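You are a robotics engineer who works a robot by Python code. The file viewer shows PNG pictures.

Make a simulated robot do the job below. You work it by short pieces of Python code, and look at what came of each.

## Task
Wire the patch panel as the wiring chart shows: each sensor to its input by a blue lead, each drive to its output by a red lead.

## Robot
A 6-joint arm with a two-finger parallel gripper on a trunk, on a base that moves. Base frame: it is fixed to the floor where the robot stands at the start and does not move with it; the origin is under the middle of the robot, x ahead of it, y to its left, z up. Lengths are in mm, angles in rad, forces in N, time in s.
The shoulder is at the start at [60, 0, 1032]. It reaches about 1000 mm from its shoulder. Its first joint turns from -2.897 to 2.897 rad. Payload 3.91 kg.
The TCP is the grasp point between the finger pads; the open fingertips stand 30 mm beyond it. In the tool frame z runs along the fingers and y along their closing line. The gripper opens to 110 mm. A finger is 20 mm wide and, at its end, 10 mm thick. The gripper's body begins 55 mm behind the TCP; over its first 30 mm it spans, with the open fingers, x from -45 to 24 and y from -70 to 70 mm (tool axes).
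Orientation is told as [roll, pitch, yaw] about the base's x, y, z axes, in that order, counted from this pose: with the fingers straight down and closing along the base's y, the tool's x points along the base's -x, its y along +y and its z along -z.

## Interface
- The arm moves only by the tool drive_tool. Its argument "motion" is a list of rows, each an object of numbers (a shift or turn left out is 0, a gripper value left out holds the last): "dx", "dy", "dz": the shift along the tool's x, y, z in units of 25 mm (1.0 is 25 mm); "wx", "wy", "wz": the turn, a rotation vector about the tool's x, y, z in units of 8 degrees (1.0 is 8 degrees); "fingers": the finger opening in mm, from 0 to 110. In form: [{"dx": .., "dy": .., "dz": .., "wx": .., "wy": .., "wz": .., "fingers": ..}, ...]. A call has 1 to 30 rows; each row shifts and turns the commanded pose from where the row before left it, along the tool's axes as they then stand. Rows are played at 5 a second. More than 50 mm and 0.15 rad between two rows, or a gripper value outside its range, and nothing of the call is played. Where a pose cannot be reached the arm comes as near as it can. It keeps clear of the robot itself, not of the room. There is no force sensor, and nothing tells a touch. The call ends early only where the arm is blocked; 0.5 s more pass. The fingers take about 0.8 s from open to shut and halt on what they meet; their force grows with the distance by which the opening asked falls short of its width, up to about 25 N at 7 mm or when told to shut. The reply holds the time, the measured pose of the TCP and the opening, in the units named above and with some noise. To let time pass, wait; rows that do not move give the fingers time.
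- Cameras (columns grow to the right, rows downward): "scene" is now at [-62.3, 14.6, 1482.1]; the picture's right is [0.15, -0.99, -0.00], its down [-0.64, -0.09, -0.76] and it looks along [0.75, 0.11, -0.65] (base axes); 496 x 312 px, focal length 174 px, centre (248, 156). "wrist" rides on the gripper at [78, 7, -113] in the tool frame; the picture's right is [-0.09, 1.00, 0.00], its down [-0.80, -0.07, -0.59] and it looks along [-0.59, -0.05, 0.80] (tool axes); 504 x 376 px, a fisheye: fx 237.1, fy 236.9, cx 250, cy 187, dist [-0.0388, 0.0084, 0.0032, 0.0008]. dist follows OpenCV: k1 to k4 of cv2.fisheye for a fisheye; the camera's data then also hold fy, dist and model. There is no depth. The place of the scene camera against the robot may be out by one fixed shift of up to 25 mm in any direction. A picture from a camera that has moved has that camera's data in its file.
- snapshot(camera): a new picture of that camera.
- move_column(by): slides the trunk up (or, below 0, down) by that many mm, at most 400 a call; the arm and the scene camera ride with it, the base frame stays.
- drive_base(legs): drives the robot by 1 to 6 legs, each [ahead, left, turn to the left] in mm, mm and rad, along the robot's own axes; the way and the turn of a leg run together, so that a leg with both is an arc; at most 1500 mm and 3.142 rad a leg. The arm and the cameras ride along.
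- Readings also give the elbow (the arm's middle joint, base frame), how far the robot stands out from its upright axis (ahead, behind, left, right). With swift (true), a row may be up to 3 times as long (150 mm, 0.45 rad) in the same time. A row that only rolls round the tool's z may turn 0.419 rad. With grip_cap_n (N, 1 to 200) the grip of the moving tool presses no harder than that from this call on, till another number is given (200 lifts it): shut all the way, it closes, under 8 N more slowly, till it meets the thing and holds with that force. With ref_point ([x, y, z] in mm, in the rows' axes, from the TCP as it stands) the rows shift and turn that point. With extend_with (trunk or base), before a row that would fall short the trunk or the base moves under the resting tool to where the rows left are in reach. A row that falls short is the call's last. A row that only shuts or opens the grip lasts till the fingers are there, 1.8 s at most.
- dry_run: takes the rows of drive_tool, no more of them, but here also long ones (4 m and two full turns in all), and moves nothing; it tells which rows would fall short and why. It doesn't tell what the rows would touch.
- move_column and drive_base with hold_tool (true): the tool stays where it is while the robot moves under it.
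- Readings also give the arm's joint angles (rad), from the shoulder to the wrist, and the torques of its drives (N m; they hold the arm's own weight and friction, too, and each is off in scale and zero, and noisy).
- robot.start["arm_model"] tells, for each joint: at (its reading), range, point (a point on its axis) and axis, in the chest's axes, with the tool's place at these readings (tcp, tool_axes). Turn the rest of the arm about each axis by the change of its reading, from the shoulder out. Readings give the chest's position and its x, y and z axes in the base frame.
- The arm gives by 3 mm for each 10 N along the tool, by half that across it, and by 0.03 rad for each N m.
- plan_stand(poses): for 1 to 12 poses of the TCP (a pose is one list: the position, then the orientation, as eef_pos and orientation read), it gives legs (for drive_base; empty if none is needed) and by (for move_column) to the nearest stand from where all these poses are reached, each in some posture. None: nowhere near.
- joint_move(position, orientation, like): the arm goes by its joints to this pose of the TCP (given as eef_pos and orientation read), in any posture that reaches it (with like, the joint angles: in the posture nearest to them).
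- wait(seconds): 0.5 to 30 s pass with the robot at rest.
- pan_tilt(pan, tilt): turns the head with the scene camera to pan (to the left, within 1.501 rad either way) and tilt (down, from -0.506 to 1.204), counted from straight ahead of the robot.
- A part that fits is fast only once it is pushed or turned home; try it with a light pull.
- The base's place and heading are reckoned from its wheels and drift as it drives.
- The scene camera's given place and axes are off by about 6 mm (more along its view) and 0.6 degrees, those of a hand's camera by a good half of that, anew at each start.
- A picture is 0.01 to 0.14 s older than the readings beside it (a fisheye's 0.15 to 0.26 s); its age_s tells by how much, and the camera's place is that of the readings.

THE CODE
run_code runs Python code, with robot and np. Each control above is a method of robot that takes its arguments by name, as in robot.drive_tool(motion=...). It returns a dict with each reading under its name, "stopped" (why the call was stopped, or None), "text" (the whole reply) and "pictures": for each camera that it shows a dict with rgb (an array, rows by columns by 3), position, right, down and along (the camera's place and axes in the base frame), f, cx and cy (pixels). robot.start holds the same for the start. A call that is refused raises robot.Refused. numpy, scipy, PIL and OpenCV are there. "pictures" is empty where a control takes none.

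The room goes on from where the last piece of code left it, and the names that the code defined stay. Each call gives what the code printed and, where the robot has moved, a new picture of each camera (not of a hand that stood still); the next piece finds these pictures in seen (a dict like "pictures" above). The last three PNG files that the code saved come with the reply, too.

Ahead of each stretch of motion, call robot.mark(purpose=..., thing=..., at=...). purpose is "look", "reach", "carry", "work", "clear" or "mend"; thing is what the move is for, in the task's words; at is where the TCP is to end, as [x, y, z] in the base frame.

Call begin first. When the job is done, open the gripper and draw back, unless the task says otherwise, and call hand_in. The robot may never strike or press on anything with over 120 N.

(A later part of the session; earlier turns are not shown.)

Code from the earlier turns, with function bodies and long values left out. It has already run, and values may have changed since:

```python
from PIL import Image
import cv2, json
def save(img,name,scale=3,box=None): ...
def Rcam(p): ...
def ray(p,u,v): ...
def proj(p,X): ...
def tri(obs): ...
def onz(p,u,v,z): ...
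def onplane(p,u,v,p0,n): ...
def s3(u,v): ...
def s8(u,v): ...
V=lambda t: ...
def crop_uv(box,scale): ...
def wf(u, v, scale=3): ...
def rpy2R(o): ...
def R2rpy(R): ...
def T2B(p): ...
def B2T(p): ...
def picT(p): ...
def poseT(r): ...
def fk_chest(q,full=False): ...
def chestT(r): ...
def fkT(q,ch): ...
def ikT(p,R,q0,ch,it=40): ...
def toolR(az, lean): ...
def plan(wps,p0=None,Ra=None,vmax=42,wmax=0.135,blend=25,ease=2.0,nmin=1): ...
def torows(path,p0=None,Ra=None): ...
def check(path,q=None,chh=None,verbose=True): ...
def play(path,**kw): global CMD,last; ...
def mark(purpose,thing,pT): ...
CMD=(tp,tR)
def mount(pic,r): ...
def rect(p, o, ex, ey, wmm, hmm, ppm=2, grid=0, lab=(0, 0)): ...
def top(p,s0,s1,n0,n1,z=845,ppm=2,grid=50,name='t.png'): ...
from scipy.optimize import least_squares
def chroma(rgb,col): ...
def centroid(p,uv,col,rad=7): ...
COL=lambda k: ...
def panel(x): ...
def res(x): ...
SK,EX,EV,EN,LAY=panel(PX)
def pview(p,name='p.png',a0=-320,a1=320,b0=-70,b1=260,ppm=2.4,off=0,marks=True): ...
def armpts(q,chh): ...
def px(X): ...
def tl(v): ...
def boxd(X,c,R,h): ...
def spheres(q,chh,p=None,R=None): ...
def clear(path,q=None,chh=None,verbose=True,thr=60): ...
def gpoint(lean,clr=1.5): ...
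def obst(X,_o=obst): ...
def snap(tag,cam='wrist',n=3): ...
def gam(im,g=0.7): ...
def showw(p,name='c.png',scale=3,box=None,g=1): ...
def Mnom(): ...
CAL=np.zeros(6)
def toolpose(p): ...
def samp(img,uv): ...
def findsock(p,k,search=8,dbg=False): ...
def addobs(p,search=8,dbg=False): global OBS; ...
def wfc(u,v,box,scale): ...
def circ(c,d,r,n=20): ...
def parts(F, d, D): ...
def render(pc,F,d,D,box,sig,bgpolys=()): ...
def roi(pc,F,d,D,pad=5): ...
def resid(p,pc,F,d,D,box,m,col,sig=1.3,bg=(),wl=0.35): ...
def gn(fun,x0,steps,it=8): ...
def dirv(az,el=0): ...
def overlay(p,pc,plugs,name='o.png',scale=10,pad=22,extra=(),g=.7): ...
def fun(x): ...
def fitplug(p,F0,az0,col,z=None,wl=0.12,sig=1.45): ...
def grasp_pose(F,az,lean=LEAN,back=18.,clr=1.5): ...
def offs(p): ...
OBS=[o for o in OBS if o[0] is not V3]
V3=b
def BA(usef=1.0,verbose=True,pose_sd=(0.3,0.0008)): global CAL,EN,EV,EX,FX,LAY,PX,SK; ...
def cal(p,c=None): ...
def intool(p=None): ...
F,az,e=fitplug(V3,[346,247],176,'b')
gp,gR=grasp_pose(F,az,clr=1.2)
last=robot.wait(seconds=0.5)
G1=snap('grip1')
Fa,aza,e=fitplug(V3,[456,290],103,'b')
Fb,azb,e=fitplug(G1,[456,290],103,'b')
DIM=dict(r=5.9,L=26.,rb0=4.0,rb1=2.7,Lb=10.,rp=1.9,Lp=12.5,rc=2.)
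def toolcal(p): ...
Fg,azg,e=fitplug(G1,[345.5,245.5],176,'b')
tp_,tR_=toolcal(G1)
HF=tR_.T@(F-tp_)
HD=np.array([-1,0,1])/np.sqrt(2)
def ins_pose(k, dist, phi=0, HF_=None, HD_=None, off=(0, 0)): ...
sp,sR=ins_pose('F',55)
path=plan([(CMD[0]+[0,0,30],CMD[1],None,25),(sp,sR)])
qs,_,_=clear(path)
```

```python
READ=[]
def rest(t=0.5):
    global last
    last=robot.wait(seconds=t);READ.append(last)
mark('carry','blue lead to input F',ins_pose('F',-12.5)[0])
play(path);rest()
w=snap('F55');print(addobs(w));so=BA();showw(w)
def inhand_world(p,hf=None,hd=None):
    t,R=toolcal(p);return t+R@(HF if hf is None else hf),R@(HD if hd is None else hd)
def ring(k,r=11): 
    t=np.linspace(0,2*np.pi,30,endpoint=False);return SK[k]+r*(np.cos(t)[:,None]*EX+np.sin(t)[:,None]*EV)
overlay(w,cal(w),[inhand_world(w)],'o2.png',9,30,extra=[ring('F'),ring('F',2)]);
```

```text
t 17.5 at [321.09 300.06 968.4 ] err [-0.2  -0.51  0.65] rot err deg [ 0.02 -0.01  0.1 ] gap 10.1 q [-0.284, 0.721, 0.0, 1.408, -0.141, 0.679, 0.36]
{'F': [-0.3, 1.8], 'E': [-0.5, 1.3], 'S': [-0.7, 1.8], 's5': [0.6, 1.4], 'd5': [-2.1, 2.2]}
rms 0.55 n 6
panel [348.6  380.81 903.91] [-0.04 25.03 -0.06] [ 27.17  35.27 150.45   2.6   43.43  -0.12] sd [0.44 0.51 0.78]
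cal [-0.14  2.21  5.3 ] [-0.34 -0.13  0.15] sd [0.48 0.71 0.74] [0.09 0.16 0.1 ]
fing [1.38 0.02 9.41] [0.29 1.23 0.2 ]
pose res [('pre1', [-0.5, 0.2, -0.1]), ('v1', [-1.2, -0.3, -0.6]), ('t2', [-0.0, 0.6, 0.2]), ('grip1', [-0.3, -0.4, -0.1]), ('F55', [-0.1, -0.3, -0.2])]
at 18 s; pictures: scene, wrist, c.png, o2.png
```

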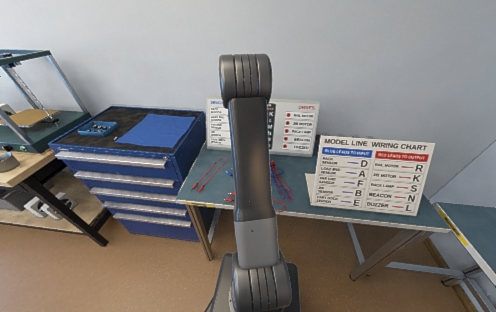

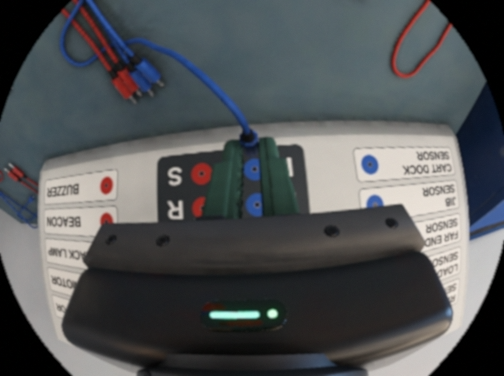

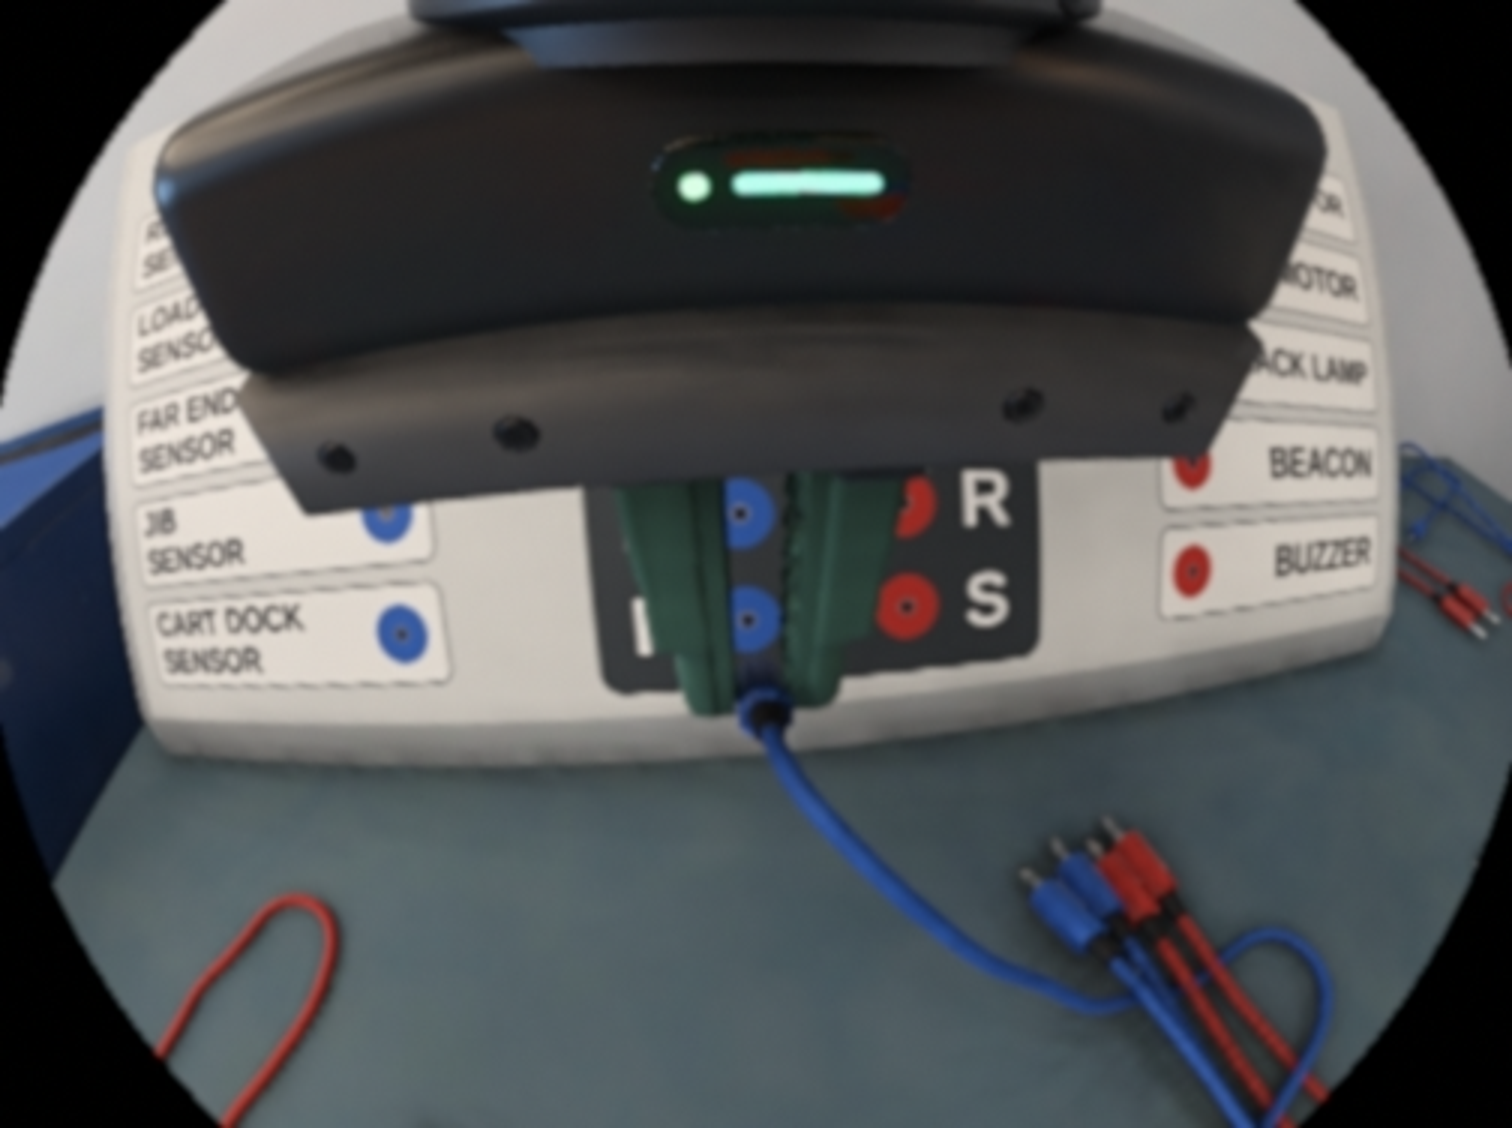

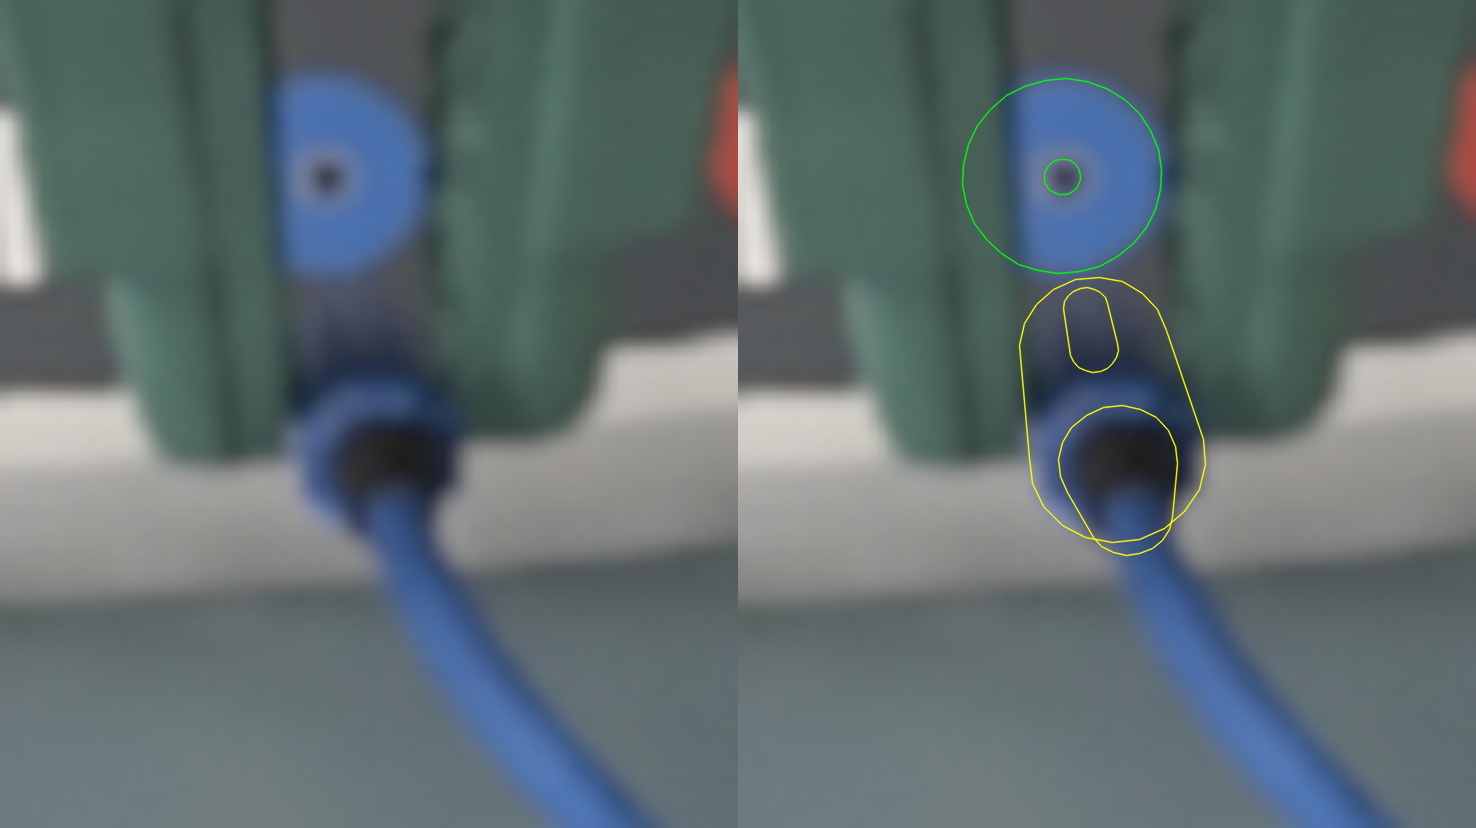

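```python
F55=w
def hand_cmp(ps,name='h.png',box=(232,205,276,255),scale=14,g=.55,model=True):
    ims=[]
    for p in ps:
        im=gam(np.clip(p['frgb'][::-1,::-1],0,255),g)[box[1]:box[3],box[0]:box[2]];im=cv2.resize(im,None,fx=scale,fy=scale,interpolation=cv2.INTER_CUBIC)
        ims.append(im)
    row=np.concatenate(ims,1)
    if model:
        it=intool();f=lambda X:((np.array([503,375])-proj(it,X)-box[:2]+.5)*scale).astype(np.float32)
        for im in ims:
            b=HF-DIM['L']*HD;e=b-DIM['Lb']*HD
            for X in (circ(HF,HD,DIM['r']),circ(b,HD,DIM['r']),circ(b,HD,DIM['rb0']),circ(e,HD,DIM['rc']),circ(HF+DIM['Lp']*HD,HD,1.5)):
                cv2.polylines(im,[f(X).astype(np.int32)],True,(255,255,0),1,cv2.LINE_AA)
        row=np.concatenate([row,np.concatenate(ims,1)],0)
    Image.fromarray(row).save(name)
hand_cmp([G1,F55],scale=12)
showw(w,'d.png',9,(320,260,460,376),.7)
sc=snap('x','scene',n=4);save(sc['rgb'],'a.png',9,(180,90,330,220))
```

```text
at 18 s; pictures: h.png, d.png, a.png
```

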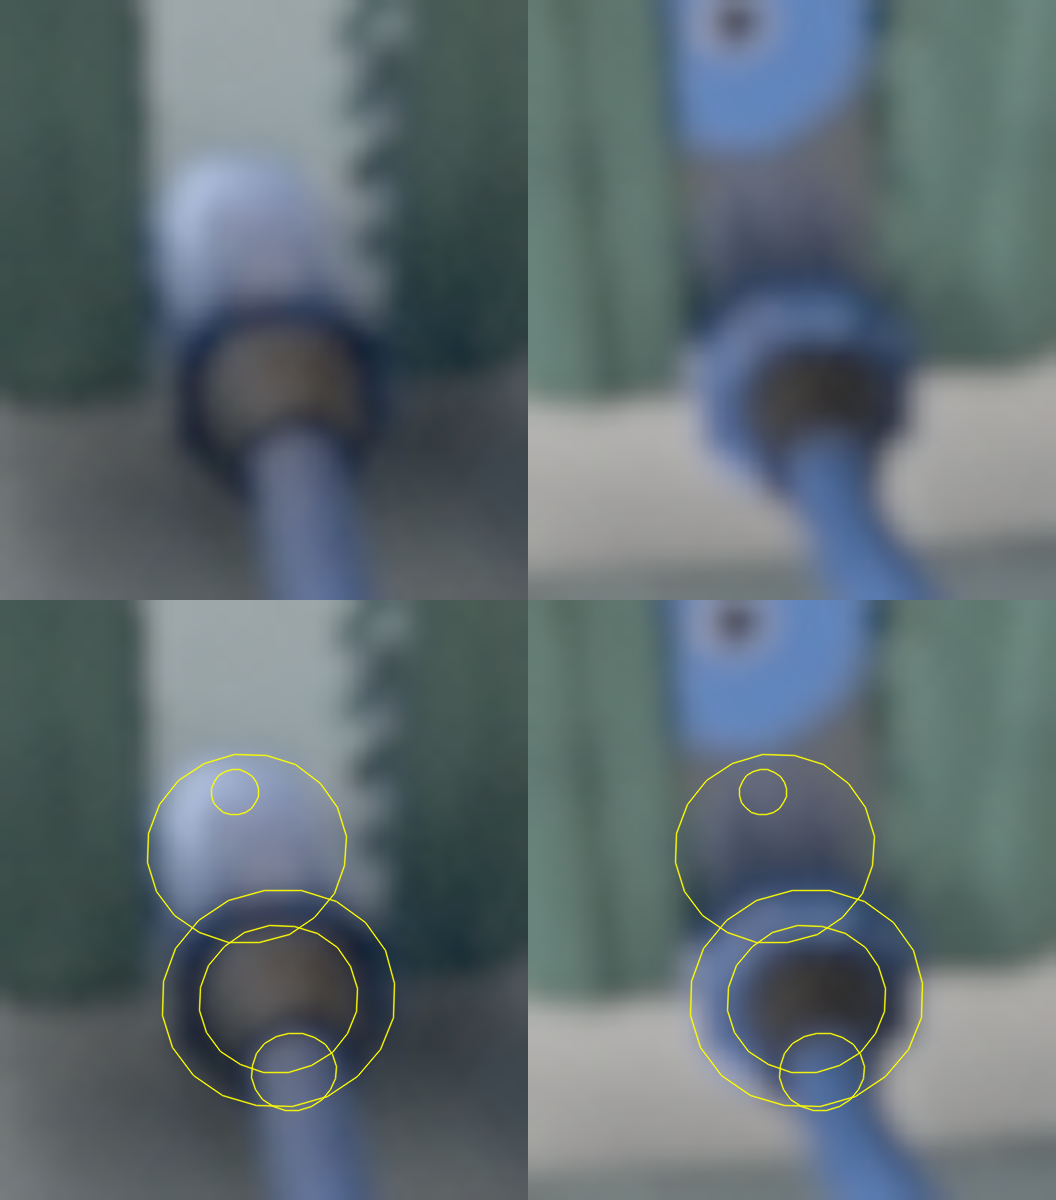

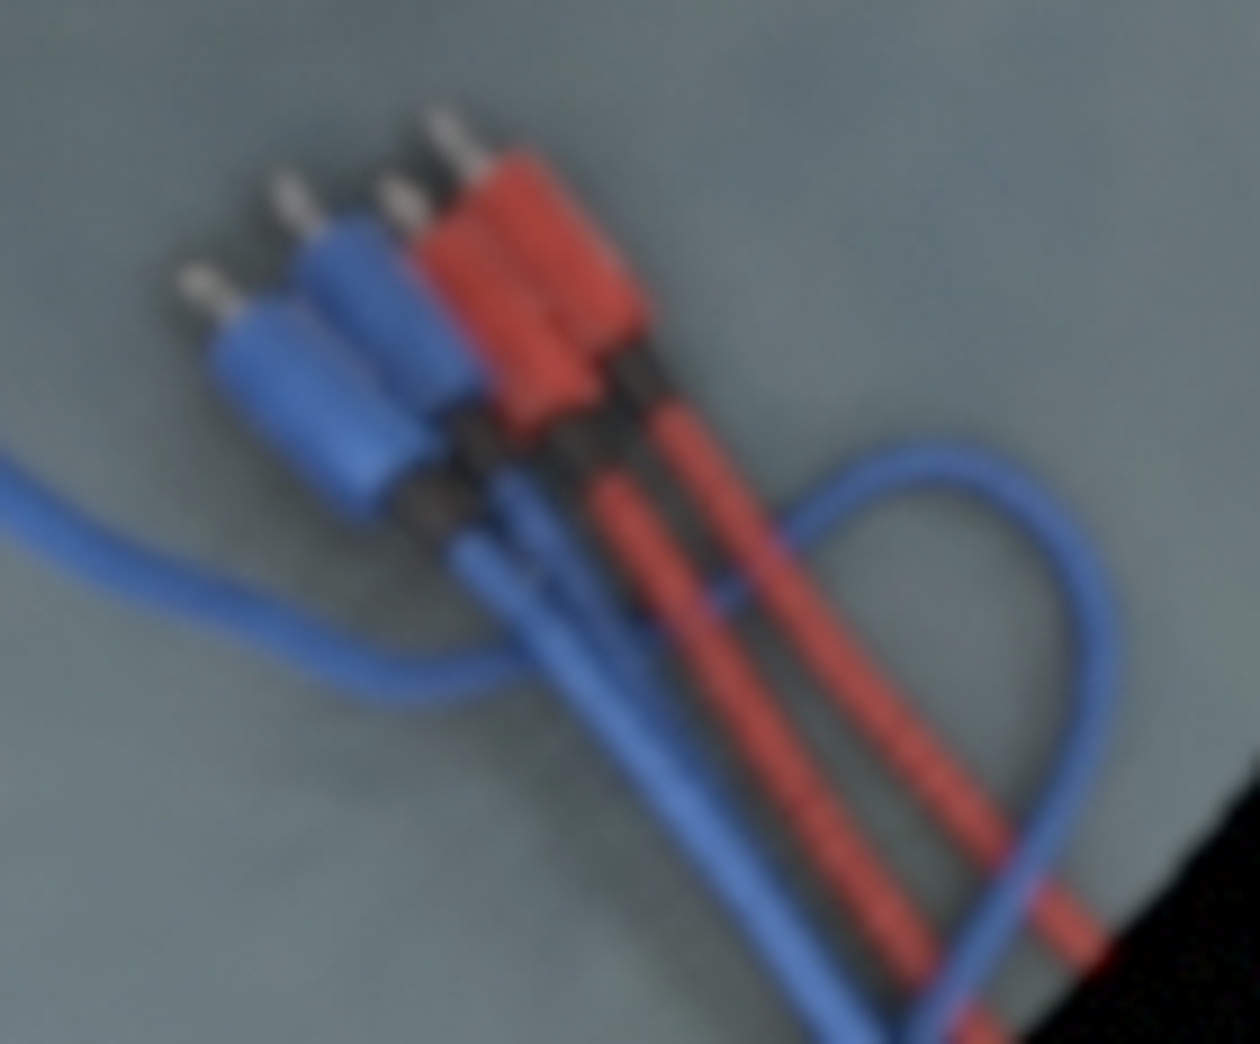

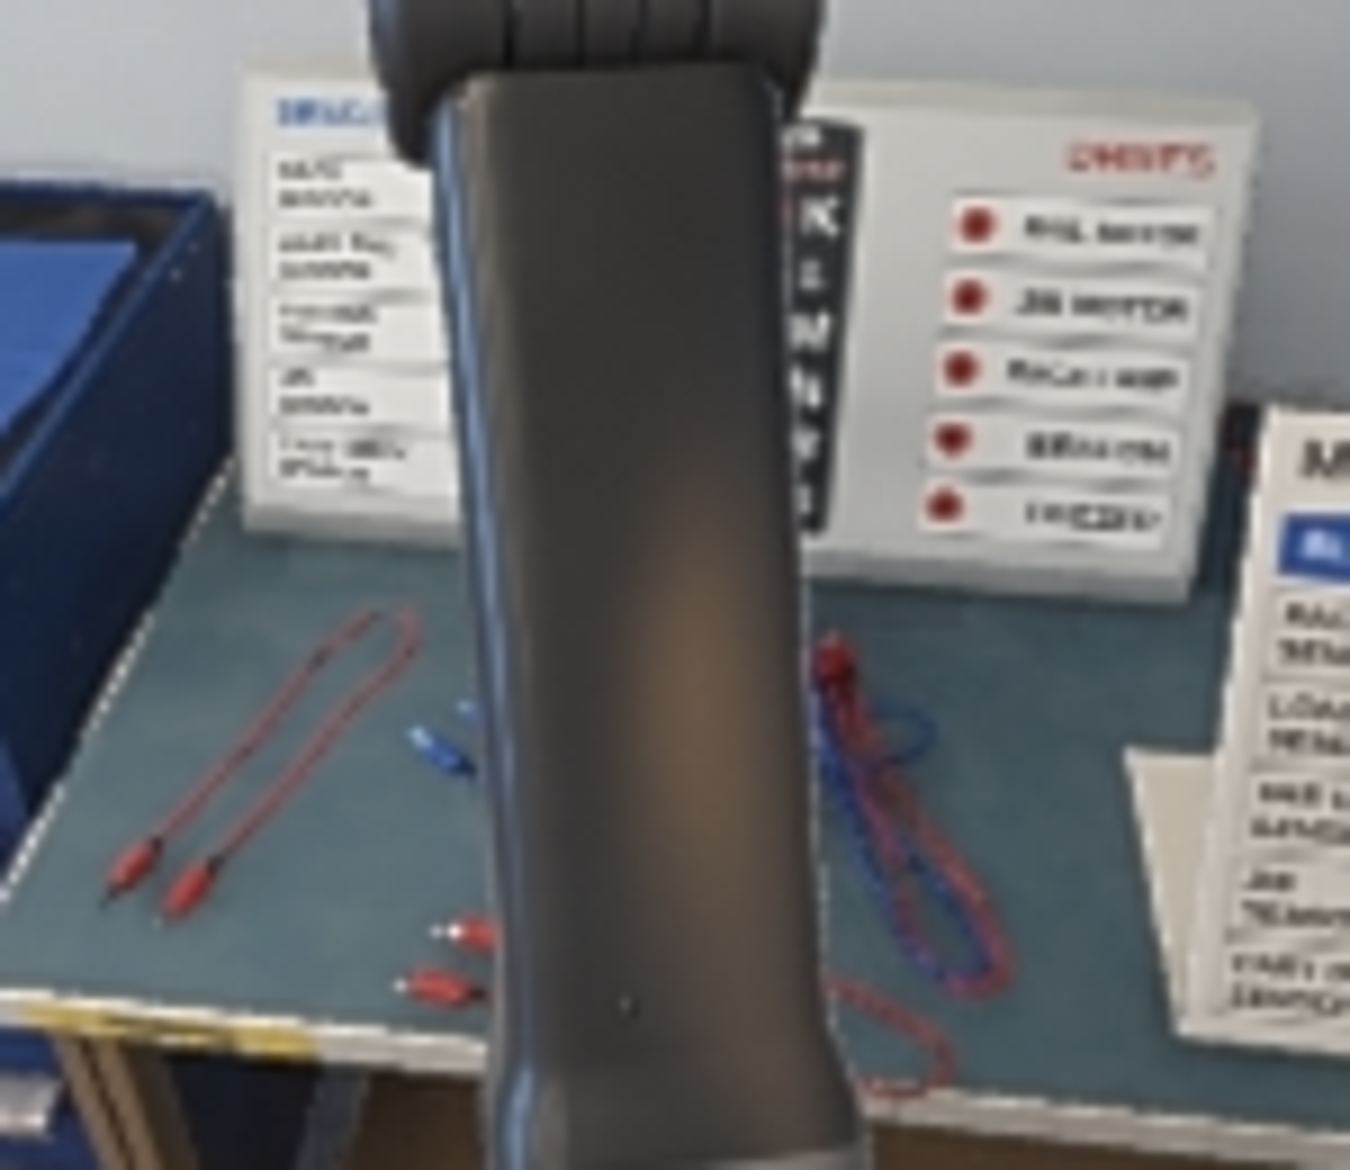

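```python
HF=np.array([-5.1,0.1,40.2])
def locate(p,sd=(0.5,0.0015),search=6):
    p.pop('dpose',None);o=addobs(p,search)
    ks=[x[1] for x in OBS if x[0] is p];uv=np.array([x[2] for x in OBS if x[0] is p])
    if not ks: return o
    X=np.array([SK[k] for k in ks])
    f=least_squares(lambda e:np.r_[((proj(cal(p,CAL+e),X)-uv)/.15).ravel(),e[:3]/sd[0],e[3:]/sd[1]],np.zeros(6),x_scale=[1,1,1,.003,.003,.003],loss='soft_l1',f_scale=2)
    p['dpose']=f.x;return o
def tiprel(p,k):
    Fw,dw=inhand_world(p);t=Fw+DIM['Lp']*dw-SK[k]
    return np.array([t@EX,t@EV,t@EN]),np.degrees(np.array([dw@EX,dw@EV]))
def tipcmd(k,pose=None):
    p,R=pose or CMD;t=p+R@(HF+DIM['Lp']*HD)-SK[k];return np.array([t@EX,t@EV,t@EN])
print(tiprel(F55,'F'),tipcmd('F'))
e=tiprel(F55,'F')[0]-tipcmd('F')
play(plan([ins_pose('F',8,off=-e[:2]*.7)],vmax=20));rest()
w=snap('F8');print(locate(w),w.get('dpose'));print(tiprel(w,'F'),tipcmd('F'),tipcmd('F',poseT(last)),last['joint torques'])
overlay(w,cal(w),[inhand_world(w)],'o2.png',9,30,extra=[ring('F'),ring('F',2)]);
```

```text
(array([-0.59,  1.13, 54.92]), array([-0.1 ,  0.04])) [-0.14 -0.86 55.17]
t 19.4 at [319.29 343.32 947.9 ] err [-2.51  0.19  0.56] rot err deg [ 0.08 -0.    0.04] gap 10.1 q [-0.267, 0.826, 0.0, 1.276, -0.129, 0.703, 0.33]
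{'S': [0.5, -0.6], 'R': [0.4, -0.6], 's5': [-0.3, -0.5], 'd5': [0.7, -0.5], 'd4': [0.6, -0.6]} [ 0.32  0.35  0.49 -0.   -0.   -0.  ]
(array([-2.01, -0.33,  8.05]), array([-0.1 , -0.02])) [ 0.31 -1.39  8.  ] [-2.3  -0.67  8.12] [0.34, -24.0, 0.66, -7.94, -0.97, -0.37, -0.04]
at 20 s; pictures: scene, wrist, o2.png
```

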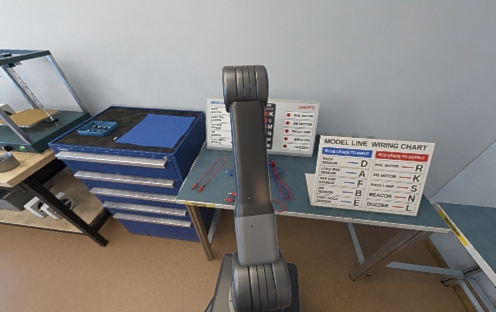

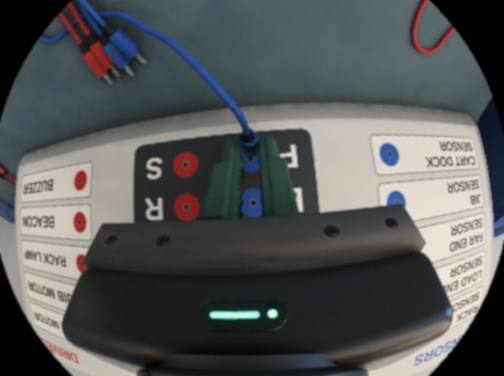

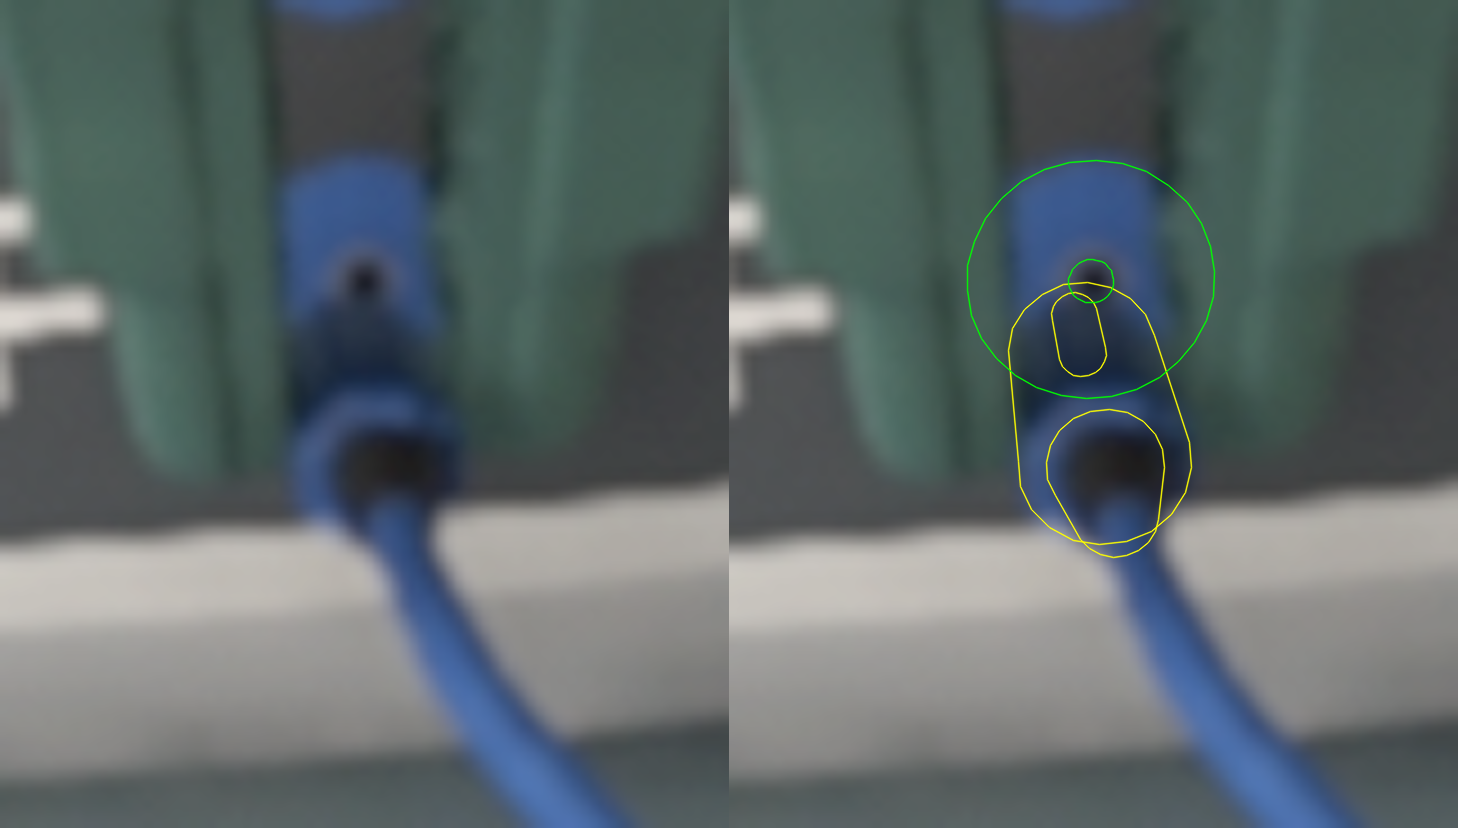

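```python
def step(k,dist,off,phi=0,v=6,ease=1,tag=None,show=True):
    play(plan([ins_pose(k,dist,phi,off=off)],vmax=v,ease=ease));rest()
    w=snap(tag or '%s%d'%(k,dist));o=locate(w)
    print(list(o),'vis',tiprel(w,k),'cmd',tipcmd(k),'meas',tipcmd(k,poseT(last)),last['joint torques'])
    if show: overlay(w,cal(w),[inhand_world(w)],'o2.png',9,30,extra=[ring(k),ring(k,2)])
    return w
e=tiprel(w,'F')[0]-tipcmd('F')
w=step('F',2,-e[:2])
```

```text
t 20.8 at [320.52 349.65 945.5 ] err [-3.29  0.95  0.4 ] rot err deg [ 0.08 -0.    0.04] gap 10.1 q [-0.264, 0.841, 0.0, 1.255, -0.126, 0.709, 0.323]
['S', 'R', 's5', 'd5', 's4', 'd4', 'd3'] vis (array([-0.84,  0.08,  1.39]), array([-0.09,  0.03])) cmd [ 2.33 -1.06  2.  ] meas [-0.94 -0.18  1.4 ] [0.41, -24.52, 0.66, -8.38, -1.0, -0.44, -0.03]
at 21 s; pictures: scene, wrist, o2.png
```

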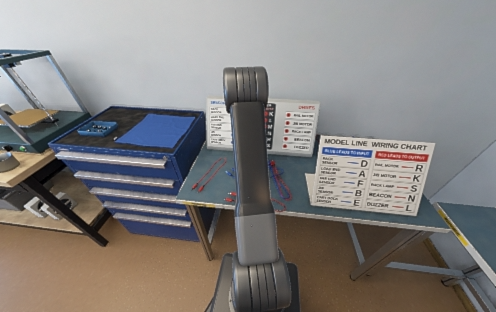

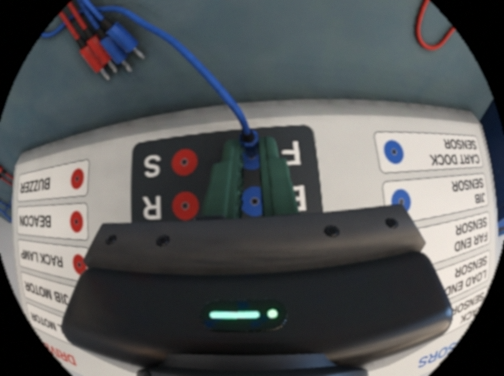

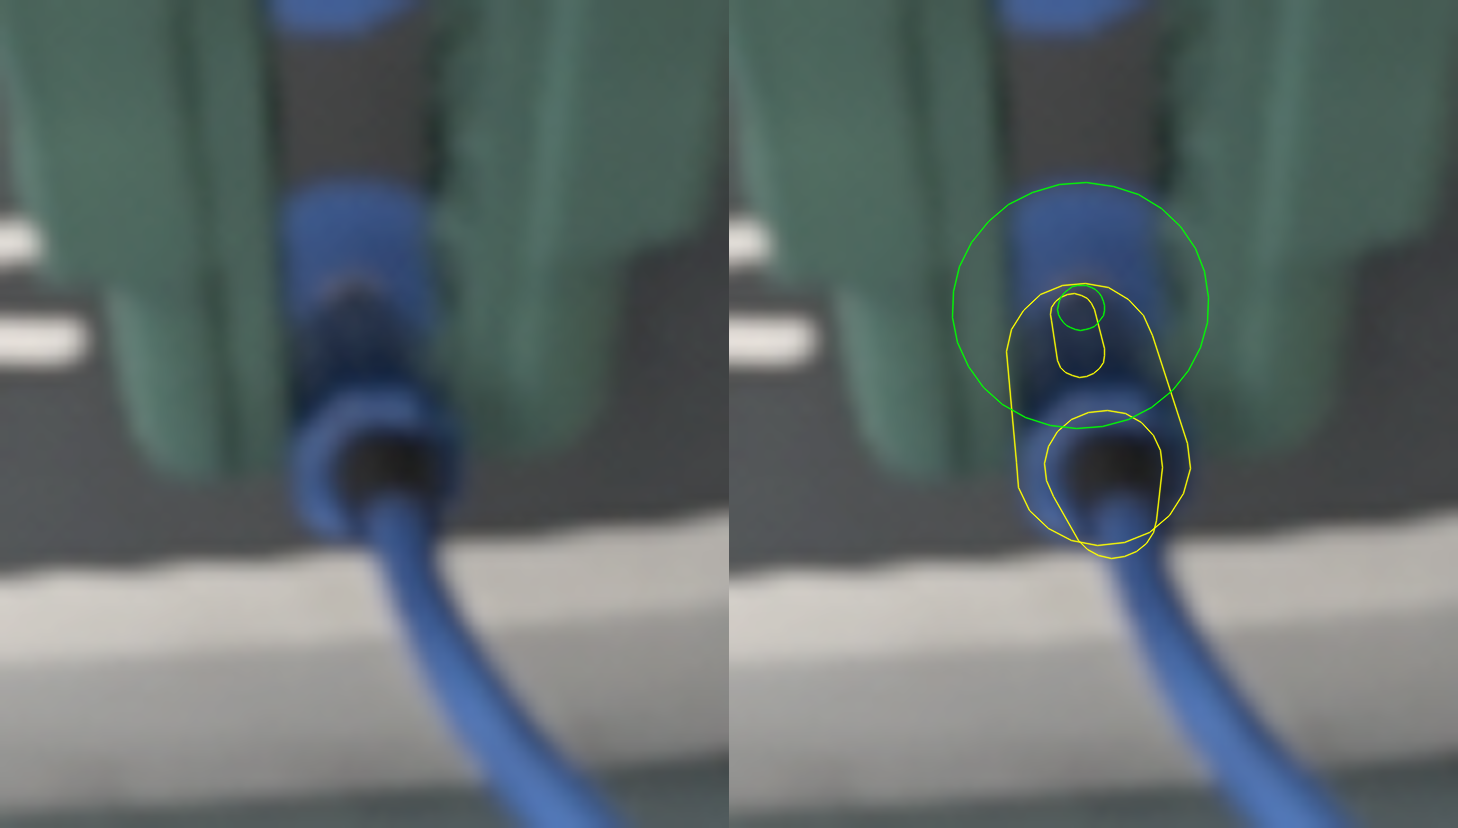

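```python
mark('work','press the blue lead into input F',ins_pose('F',-12.5)[0])
OFF=np.array([2.7,-1.1])
w=step('F',-12,OFF,v=4)
```

```text
t 22.4 at [322.64 358.68 940.3 ] err [-1.55 -2.7   1.15] rot err deg [-0.15  0.16  0.22] gap 10.1 q [-0.257, 0.867, 0.0, 1.216, -0.115, 0.724, 0.309]
['S', 'R', 's5', 'd5', 's4', 'd4', 'd3'] vis (array([ 0.16, -0.43, -9.6 ]), array([-0.15, -0.22])) cmd [  2.7  -1.1 -12. ] meas [ 1.01 -1.29 -9.05] [1.48, -23.37, 0.32, -9.45, -1.21, -0.97, -0.02]
at 23 s; pictures: scene, wrist, o2.png
```

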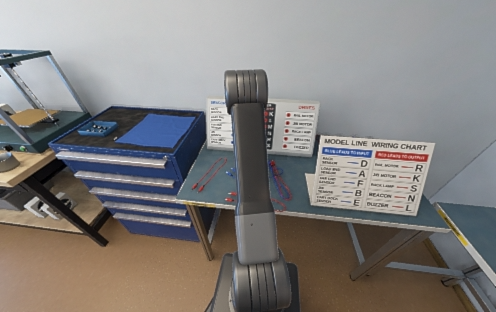

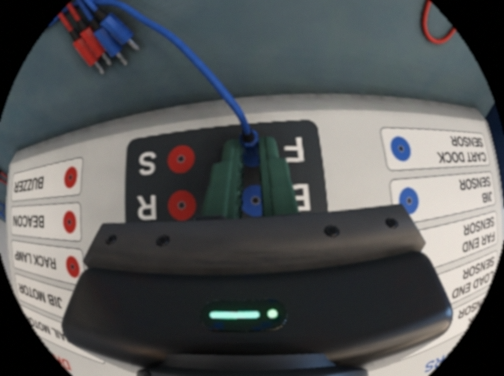

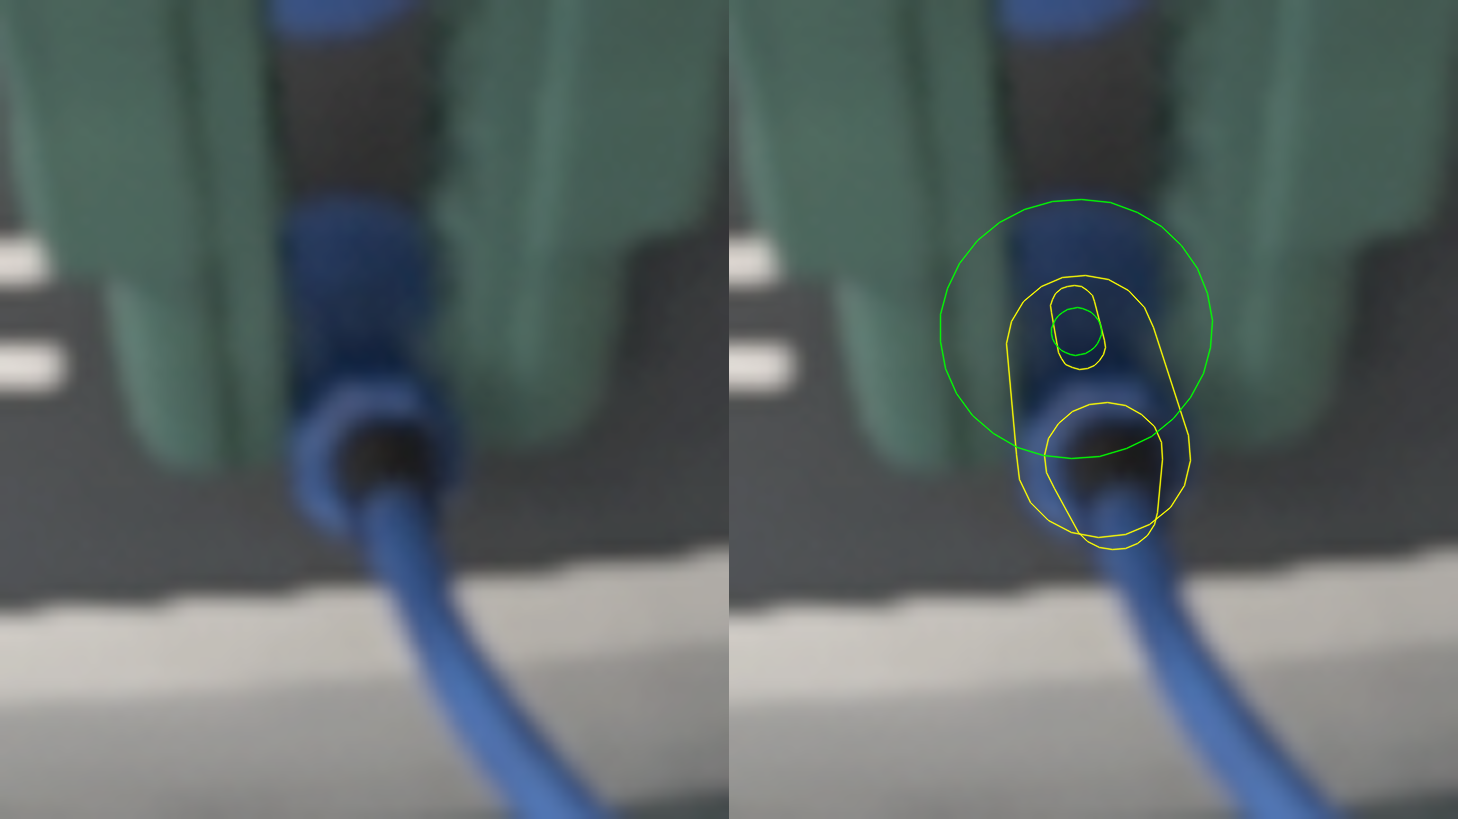

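```python
w=step('F',-17,OFF-[.5,0],v=3)
hand_cmp([F55,w],scale=12)
```

```text
t 23.9 at [320.26 363.07 938.7 ] err [-3.44 -2.83  1.67] rot err deg [-0.49  0.16  0.04] gap 10.1 q [-0.255, 0.883, 0.0, 1.192, -0.112, 0.738, 0.304]
['S', 'R', 's5', 'd5', 's4', 'd4', 'd3'] vis (array([ -0.05,  -0.59, -14.83]), array([-0.1 , -0.49])) cmd [  2.2  -1.1 -17. ] meas [ -1.38  -1.16 -13.51] [1.27, -23.51, 0.41, -10.29, -1.43, -1.81, 0.01]
at 24 s; pictures: scene, wrist, o2.png, h.png
```

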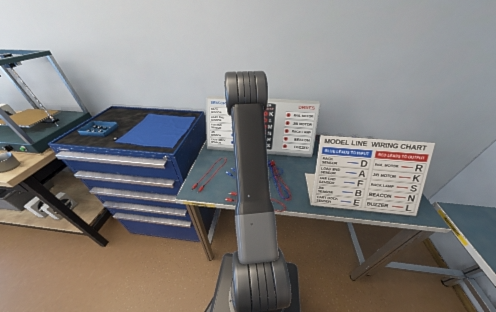

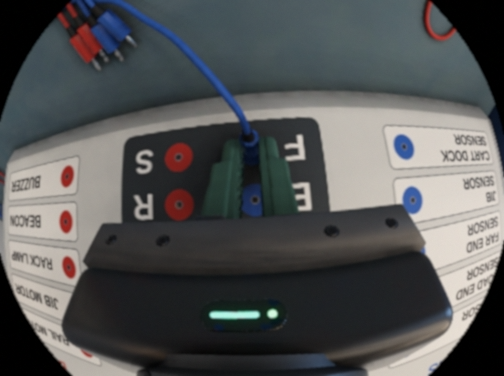

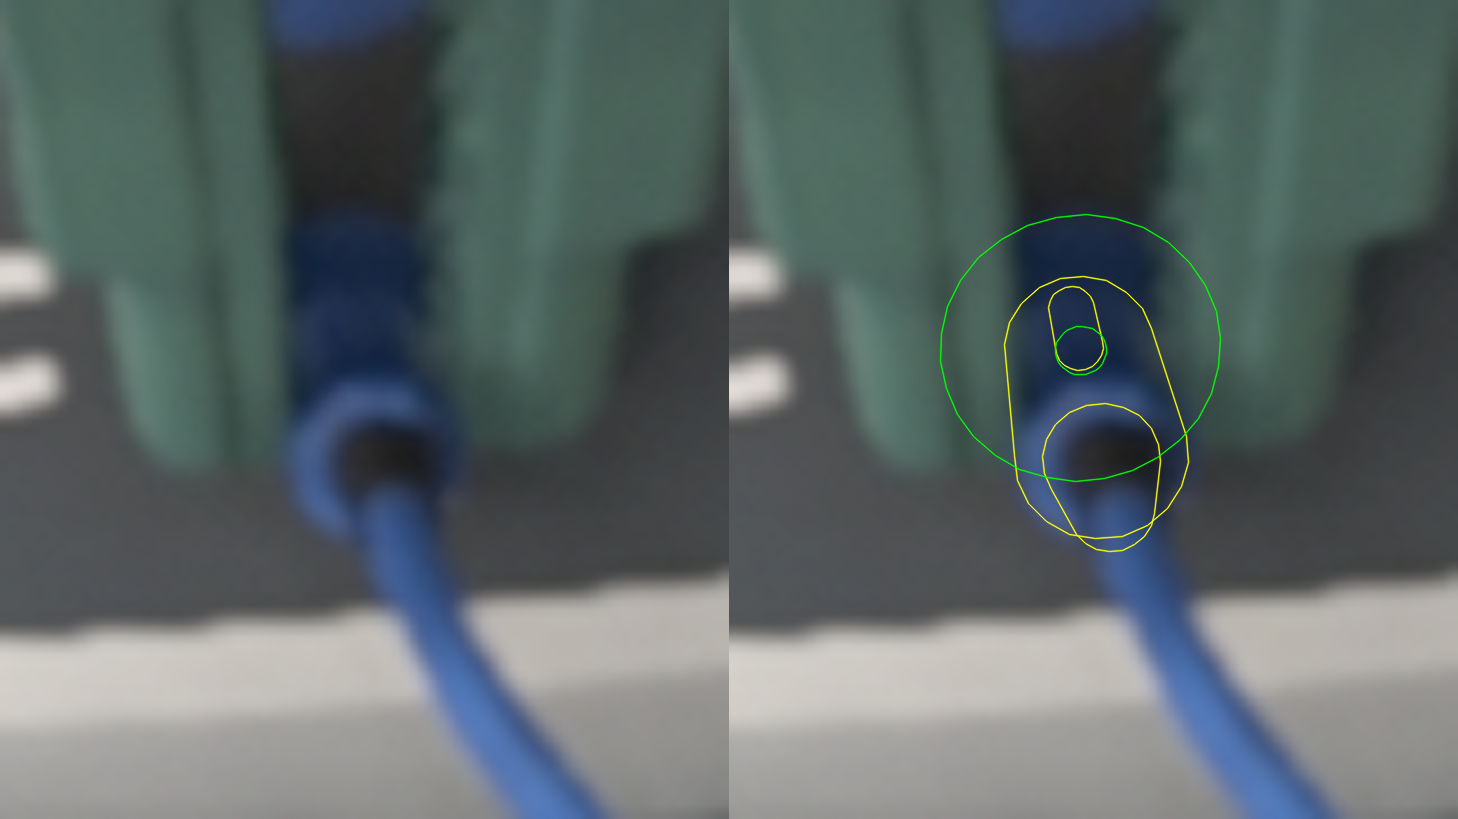

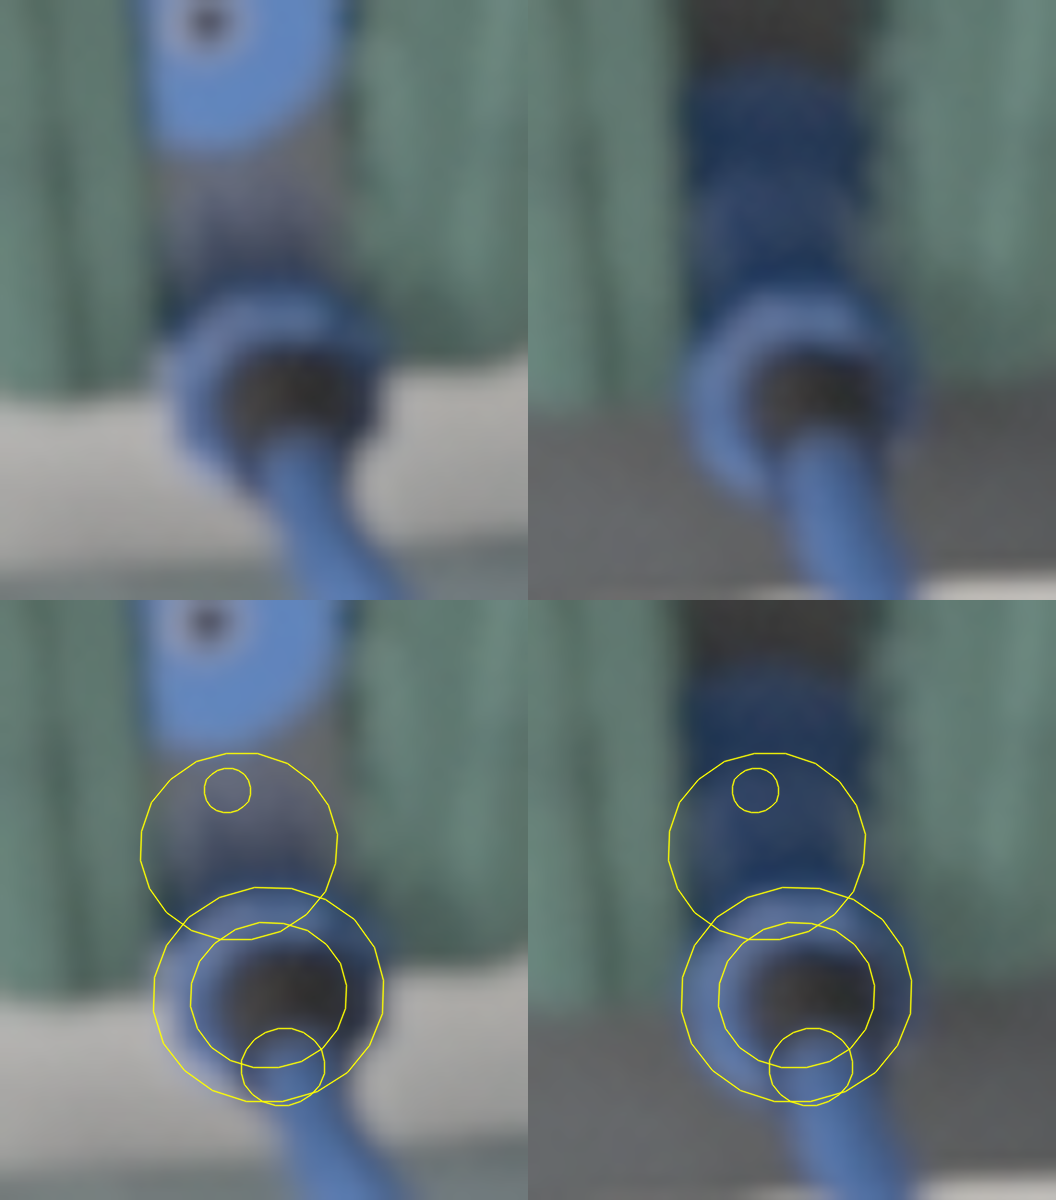

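```python
w=step('F',-20,OFF-[.5,0],v=3,show=False)
hand_cmp([F55,w],scale=12,model=False)
```

```text
t 25.0 at [321.09 364.24 938.1 ] err [-2.61 -4.39  2.34] rot err deg [-0.83  0.27  0.14] gap 10.1 q [-0.251, 0.887, 0.0, 1.183, -0.105, 0.745, 0.297]
['S', 'R', 's5', 'd5', 's4', 'd4', 'd3'] vis (array([ -0.11,  -0.74, -15.6 ]), array([-0.14, -0.8 ])) cmd [  2.2  -1.1 -20. ] meas [ -0.67  -1.48 -14.67] [3.06, -23.23, 0.71, -11.82, -1.92, -2.58, 0.0]
at 26 s; pictures: scene, wrist, h.png
```

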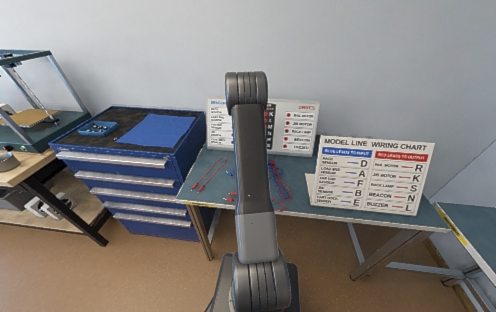

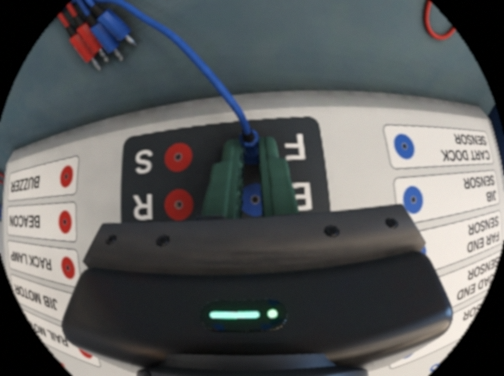

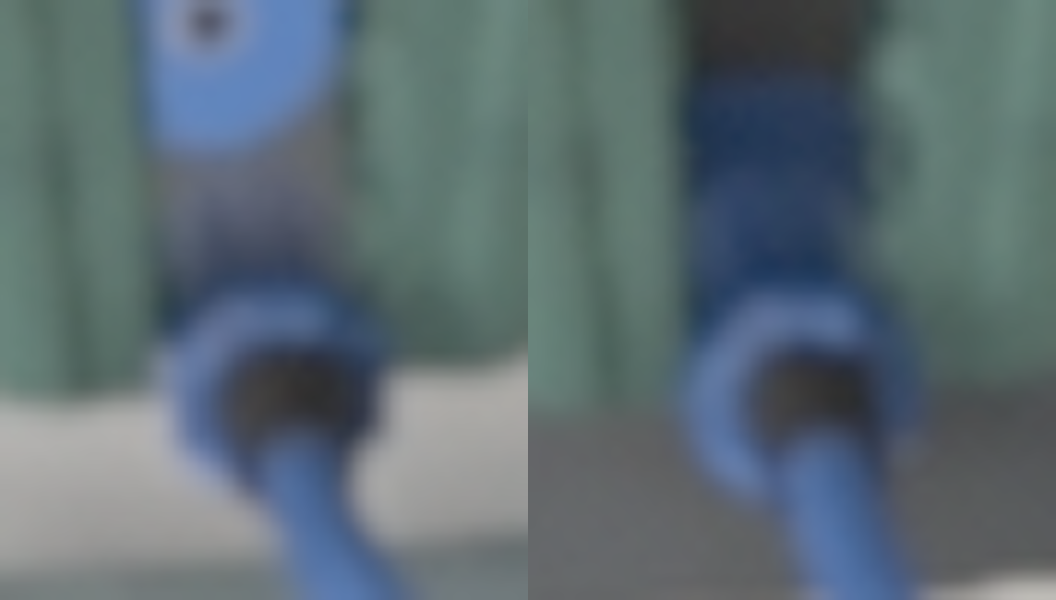

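```python
mark('work','light pull on the plug in input F',ins_pose('F',-12)[0])
w=step('F',-11.5,OFF-[1,0],v=5,show=False)
```

```text
t 26.3 at [321.08 363.65 937.7 ] err [-2.12  2.73 -1.66] rot err deg [0.31 0.16 0.05] gap 10.1 q [-0.255, 0.874, 0.0, 1.211, -0.119, 0.714, 0.309]
['S', 'R', 's5', 'd5', 's4', 'd4', 'd3'] vis (array([ -0.16,  -0.59, -15.64]), array([-0.09,  0.36])) cmd [  1.7  -1.1 -11.5] meas [ -1.01  -0.79 -14.99] [0.42, -27.57, 0.31, -6.42, -0.96, 0.79, 0.01]
at 27 s; pictures: scene, wrist
```

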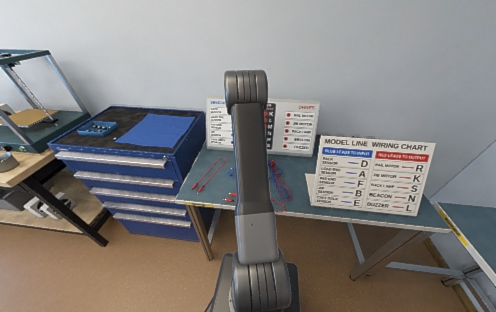

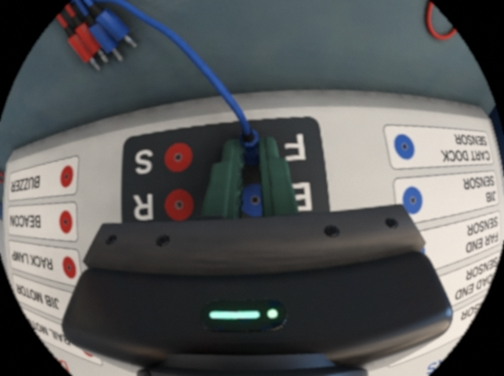

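```python
FH=w
p1,R1=ins_pose('F',-14,off=OFF-[1,0])
pb=p1-50*R1[:,2]+8*EN
mark('clear','blue lead in input F',pb)
play([(p1,R1,26)]+plan([(pb,R1,None)],p0=p1,Ra=R1,vmax=25));rest()
w=snap('Fout');print(locate(w));showw(w)
overlay(w,cal(w),[(SK['F'],-EN)],'o2.png',10,22,extra=[ring('F')],g=.55);
```

```text
t 28.6 at [320.63 339.13 989.6 ] err [-2.51  0.27  0.92] rot err deg [-0.15  0.05  0.06] gap 26.1 q [-0.269, 0.763, 0.0, 1.253, -0.117, 0.791, 0.314]
{'F': [0.7, -1.1], 'E': [0.6, -1.0], 'D': [0.6, -1.0], 'S': [0.7, -1.1], 'R': [0.6, -1.1], 's5': [0.4, -0.8], 'd5': [0.8, -1.1], 's4': [0.5, -0.7], 'd4': [0.8, -1.1], 'd3': [1.1, -1.3]}
at 29 s; pictures: scene, wrist, c.png, o2.png
```

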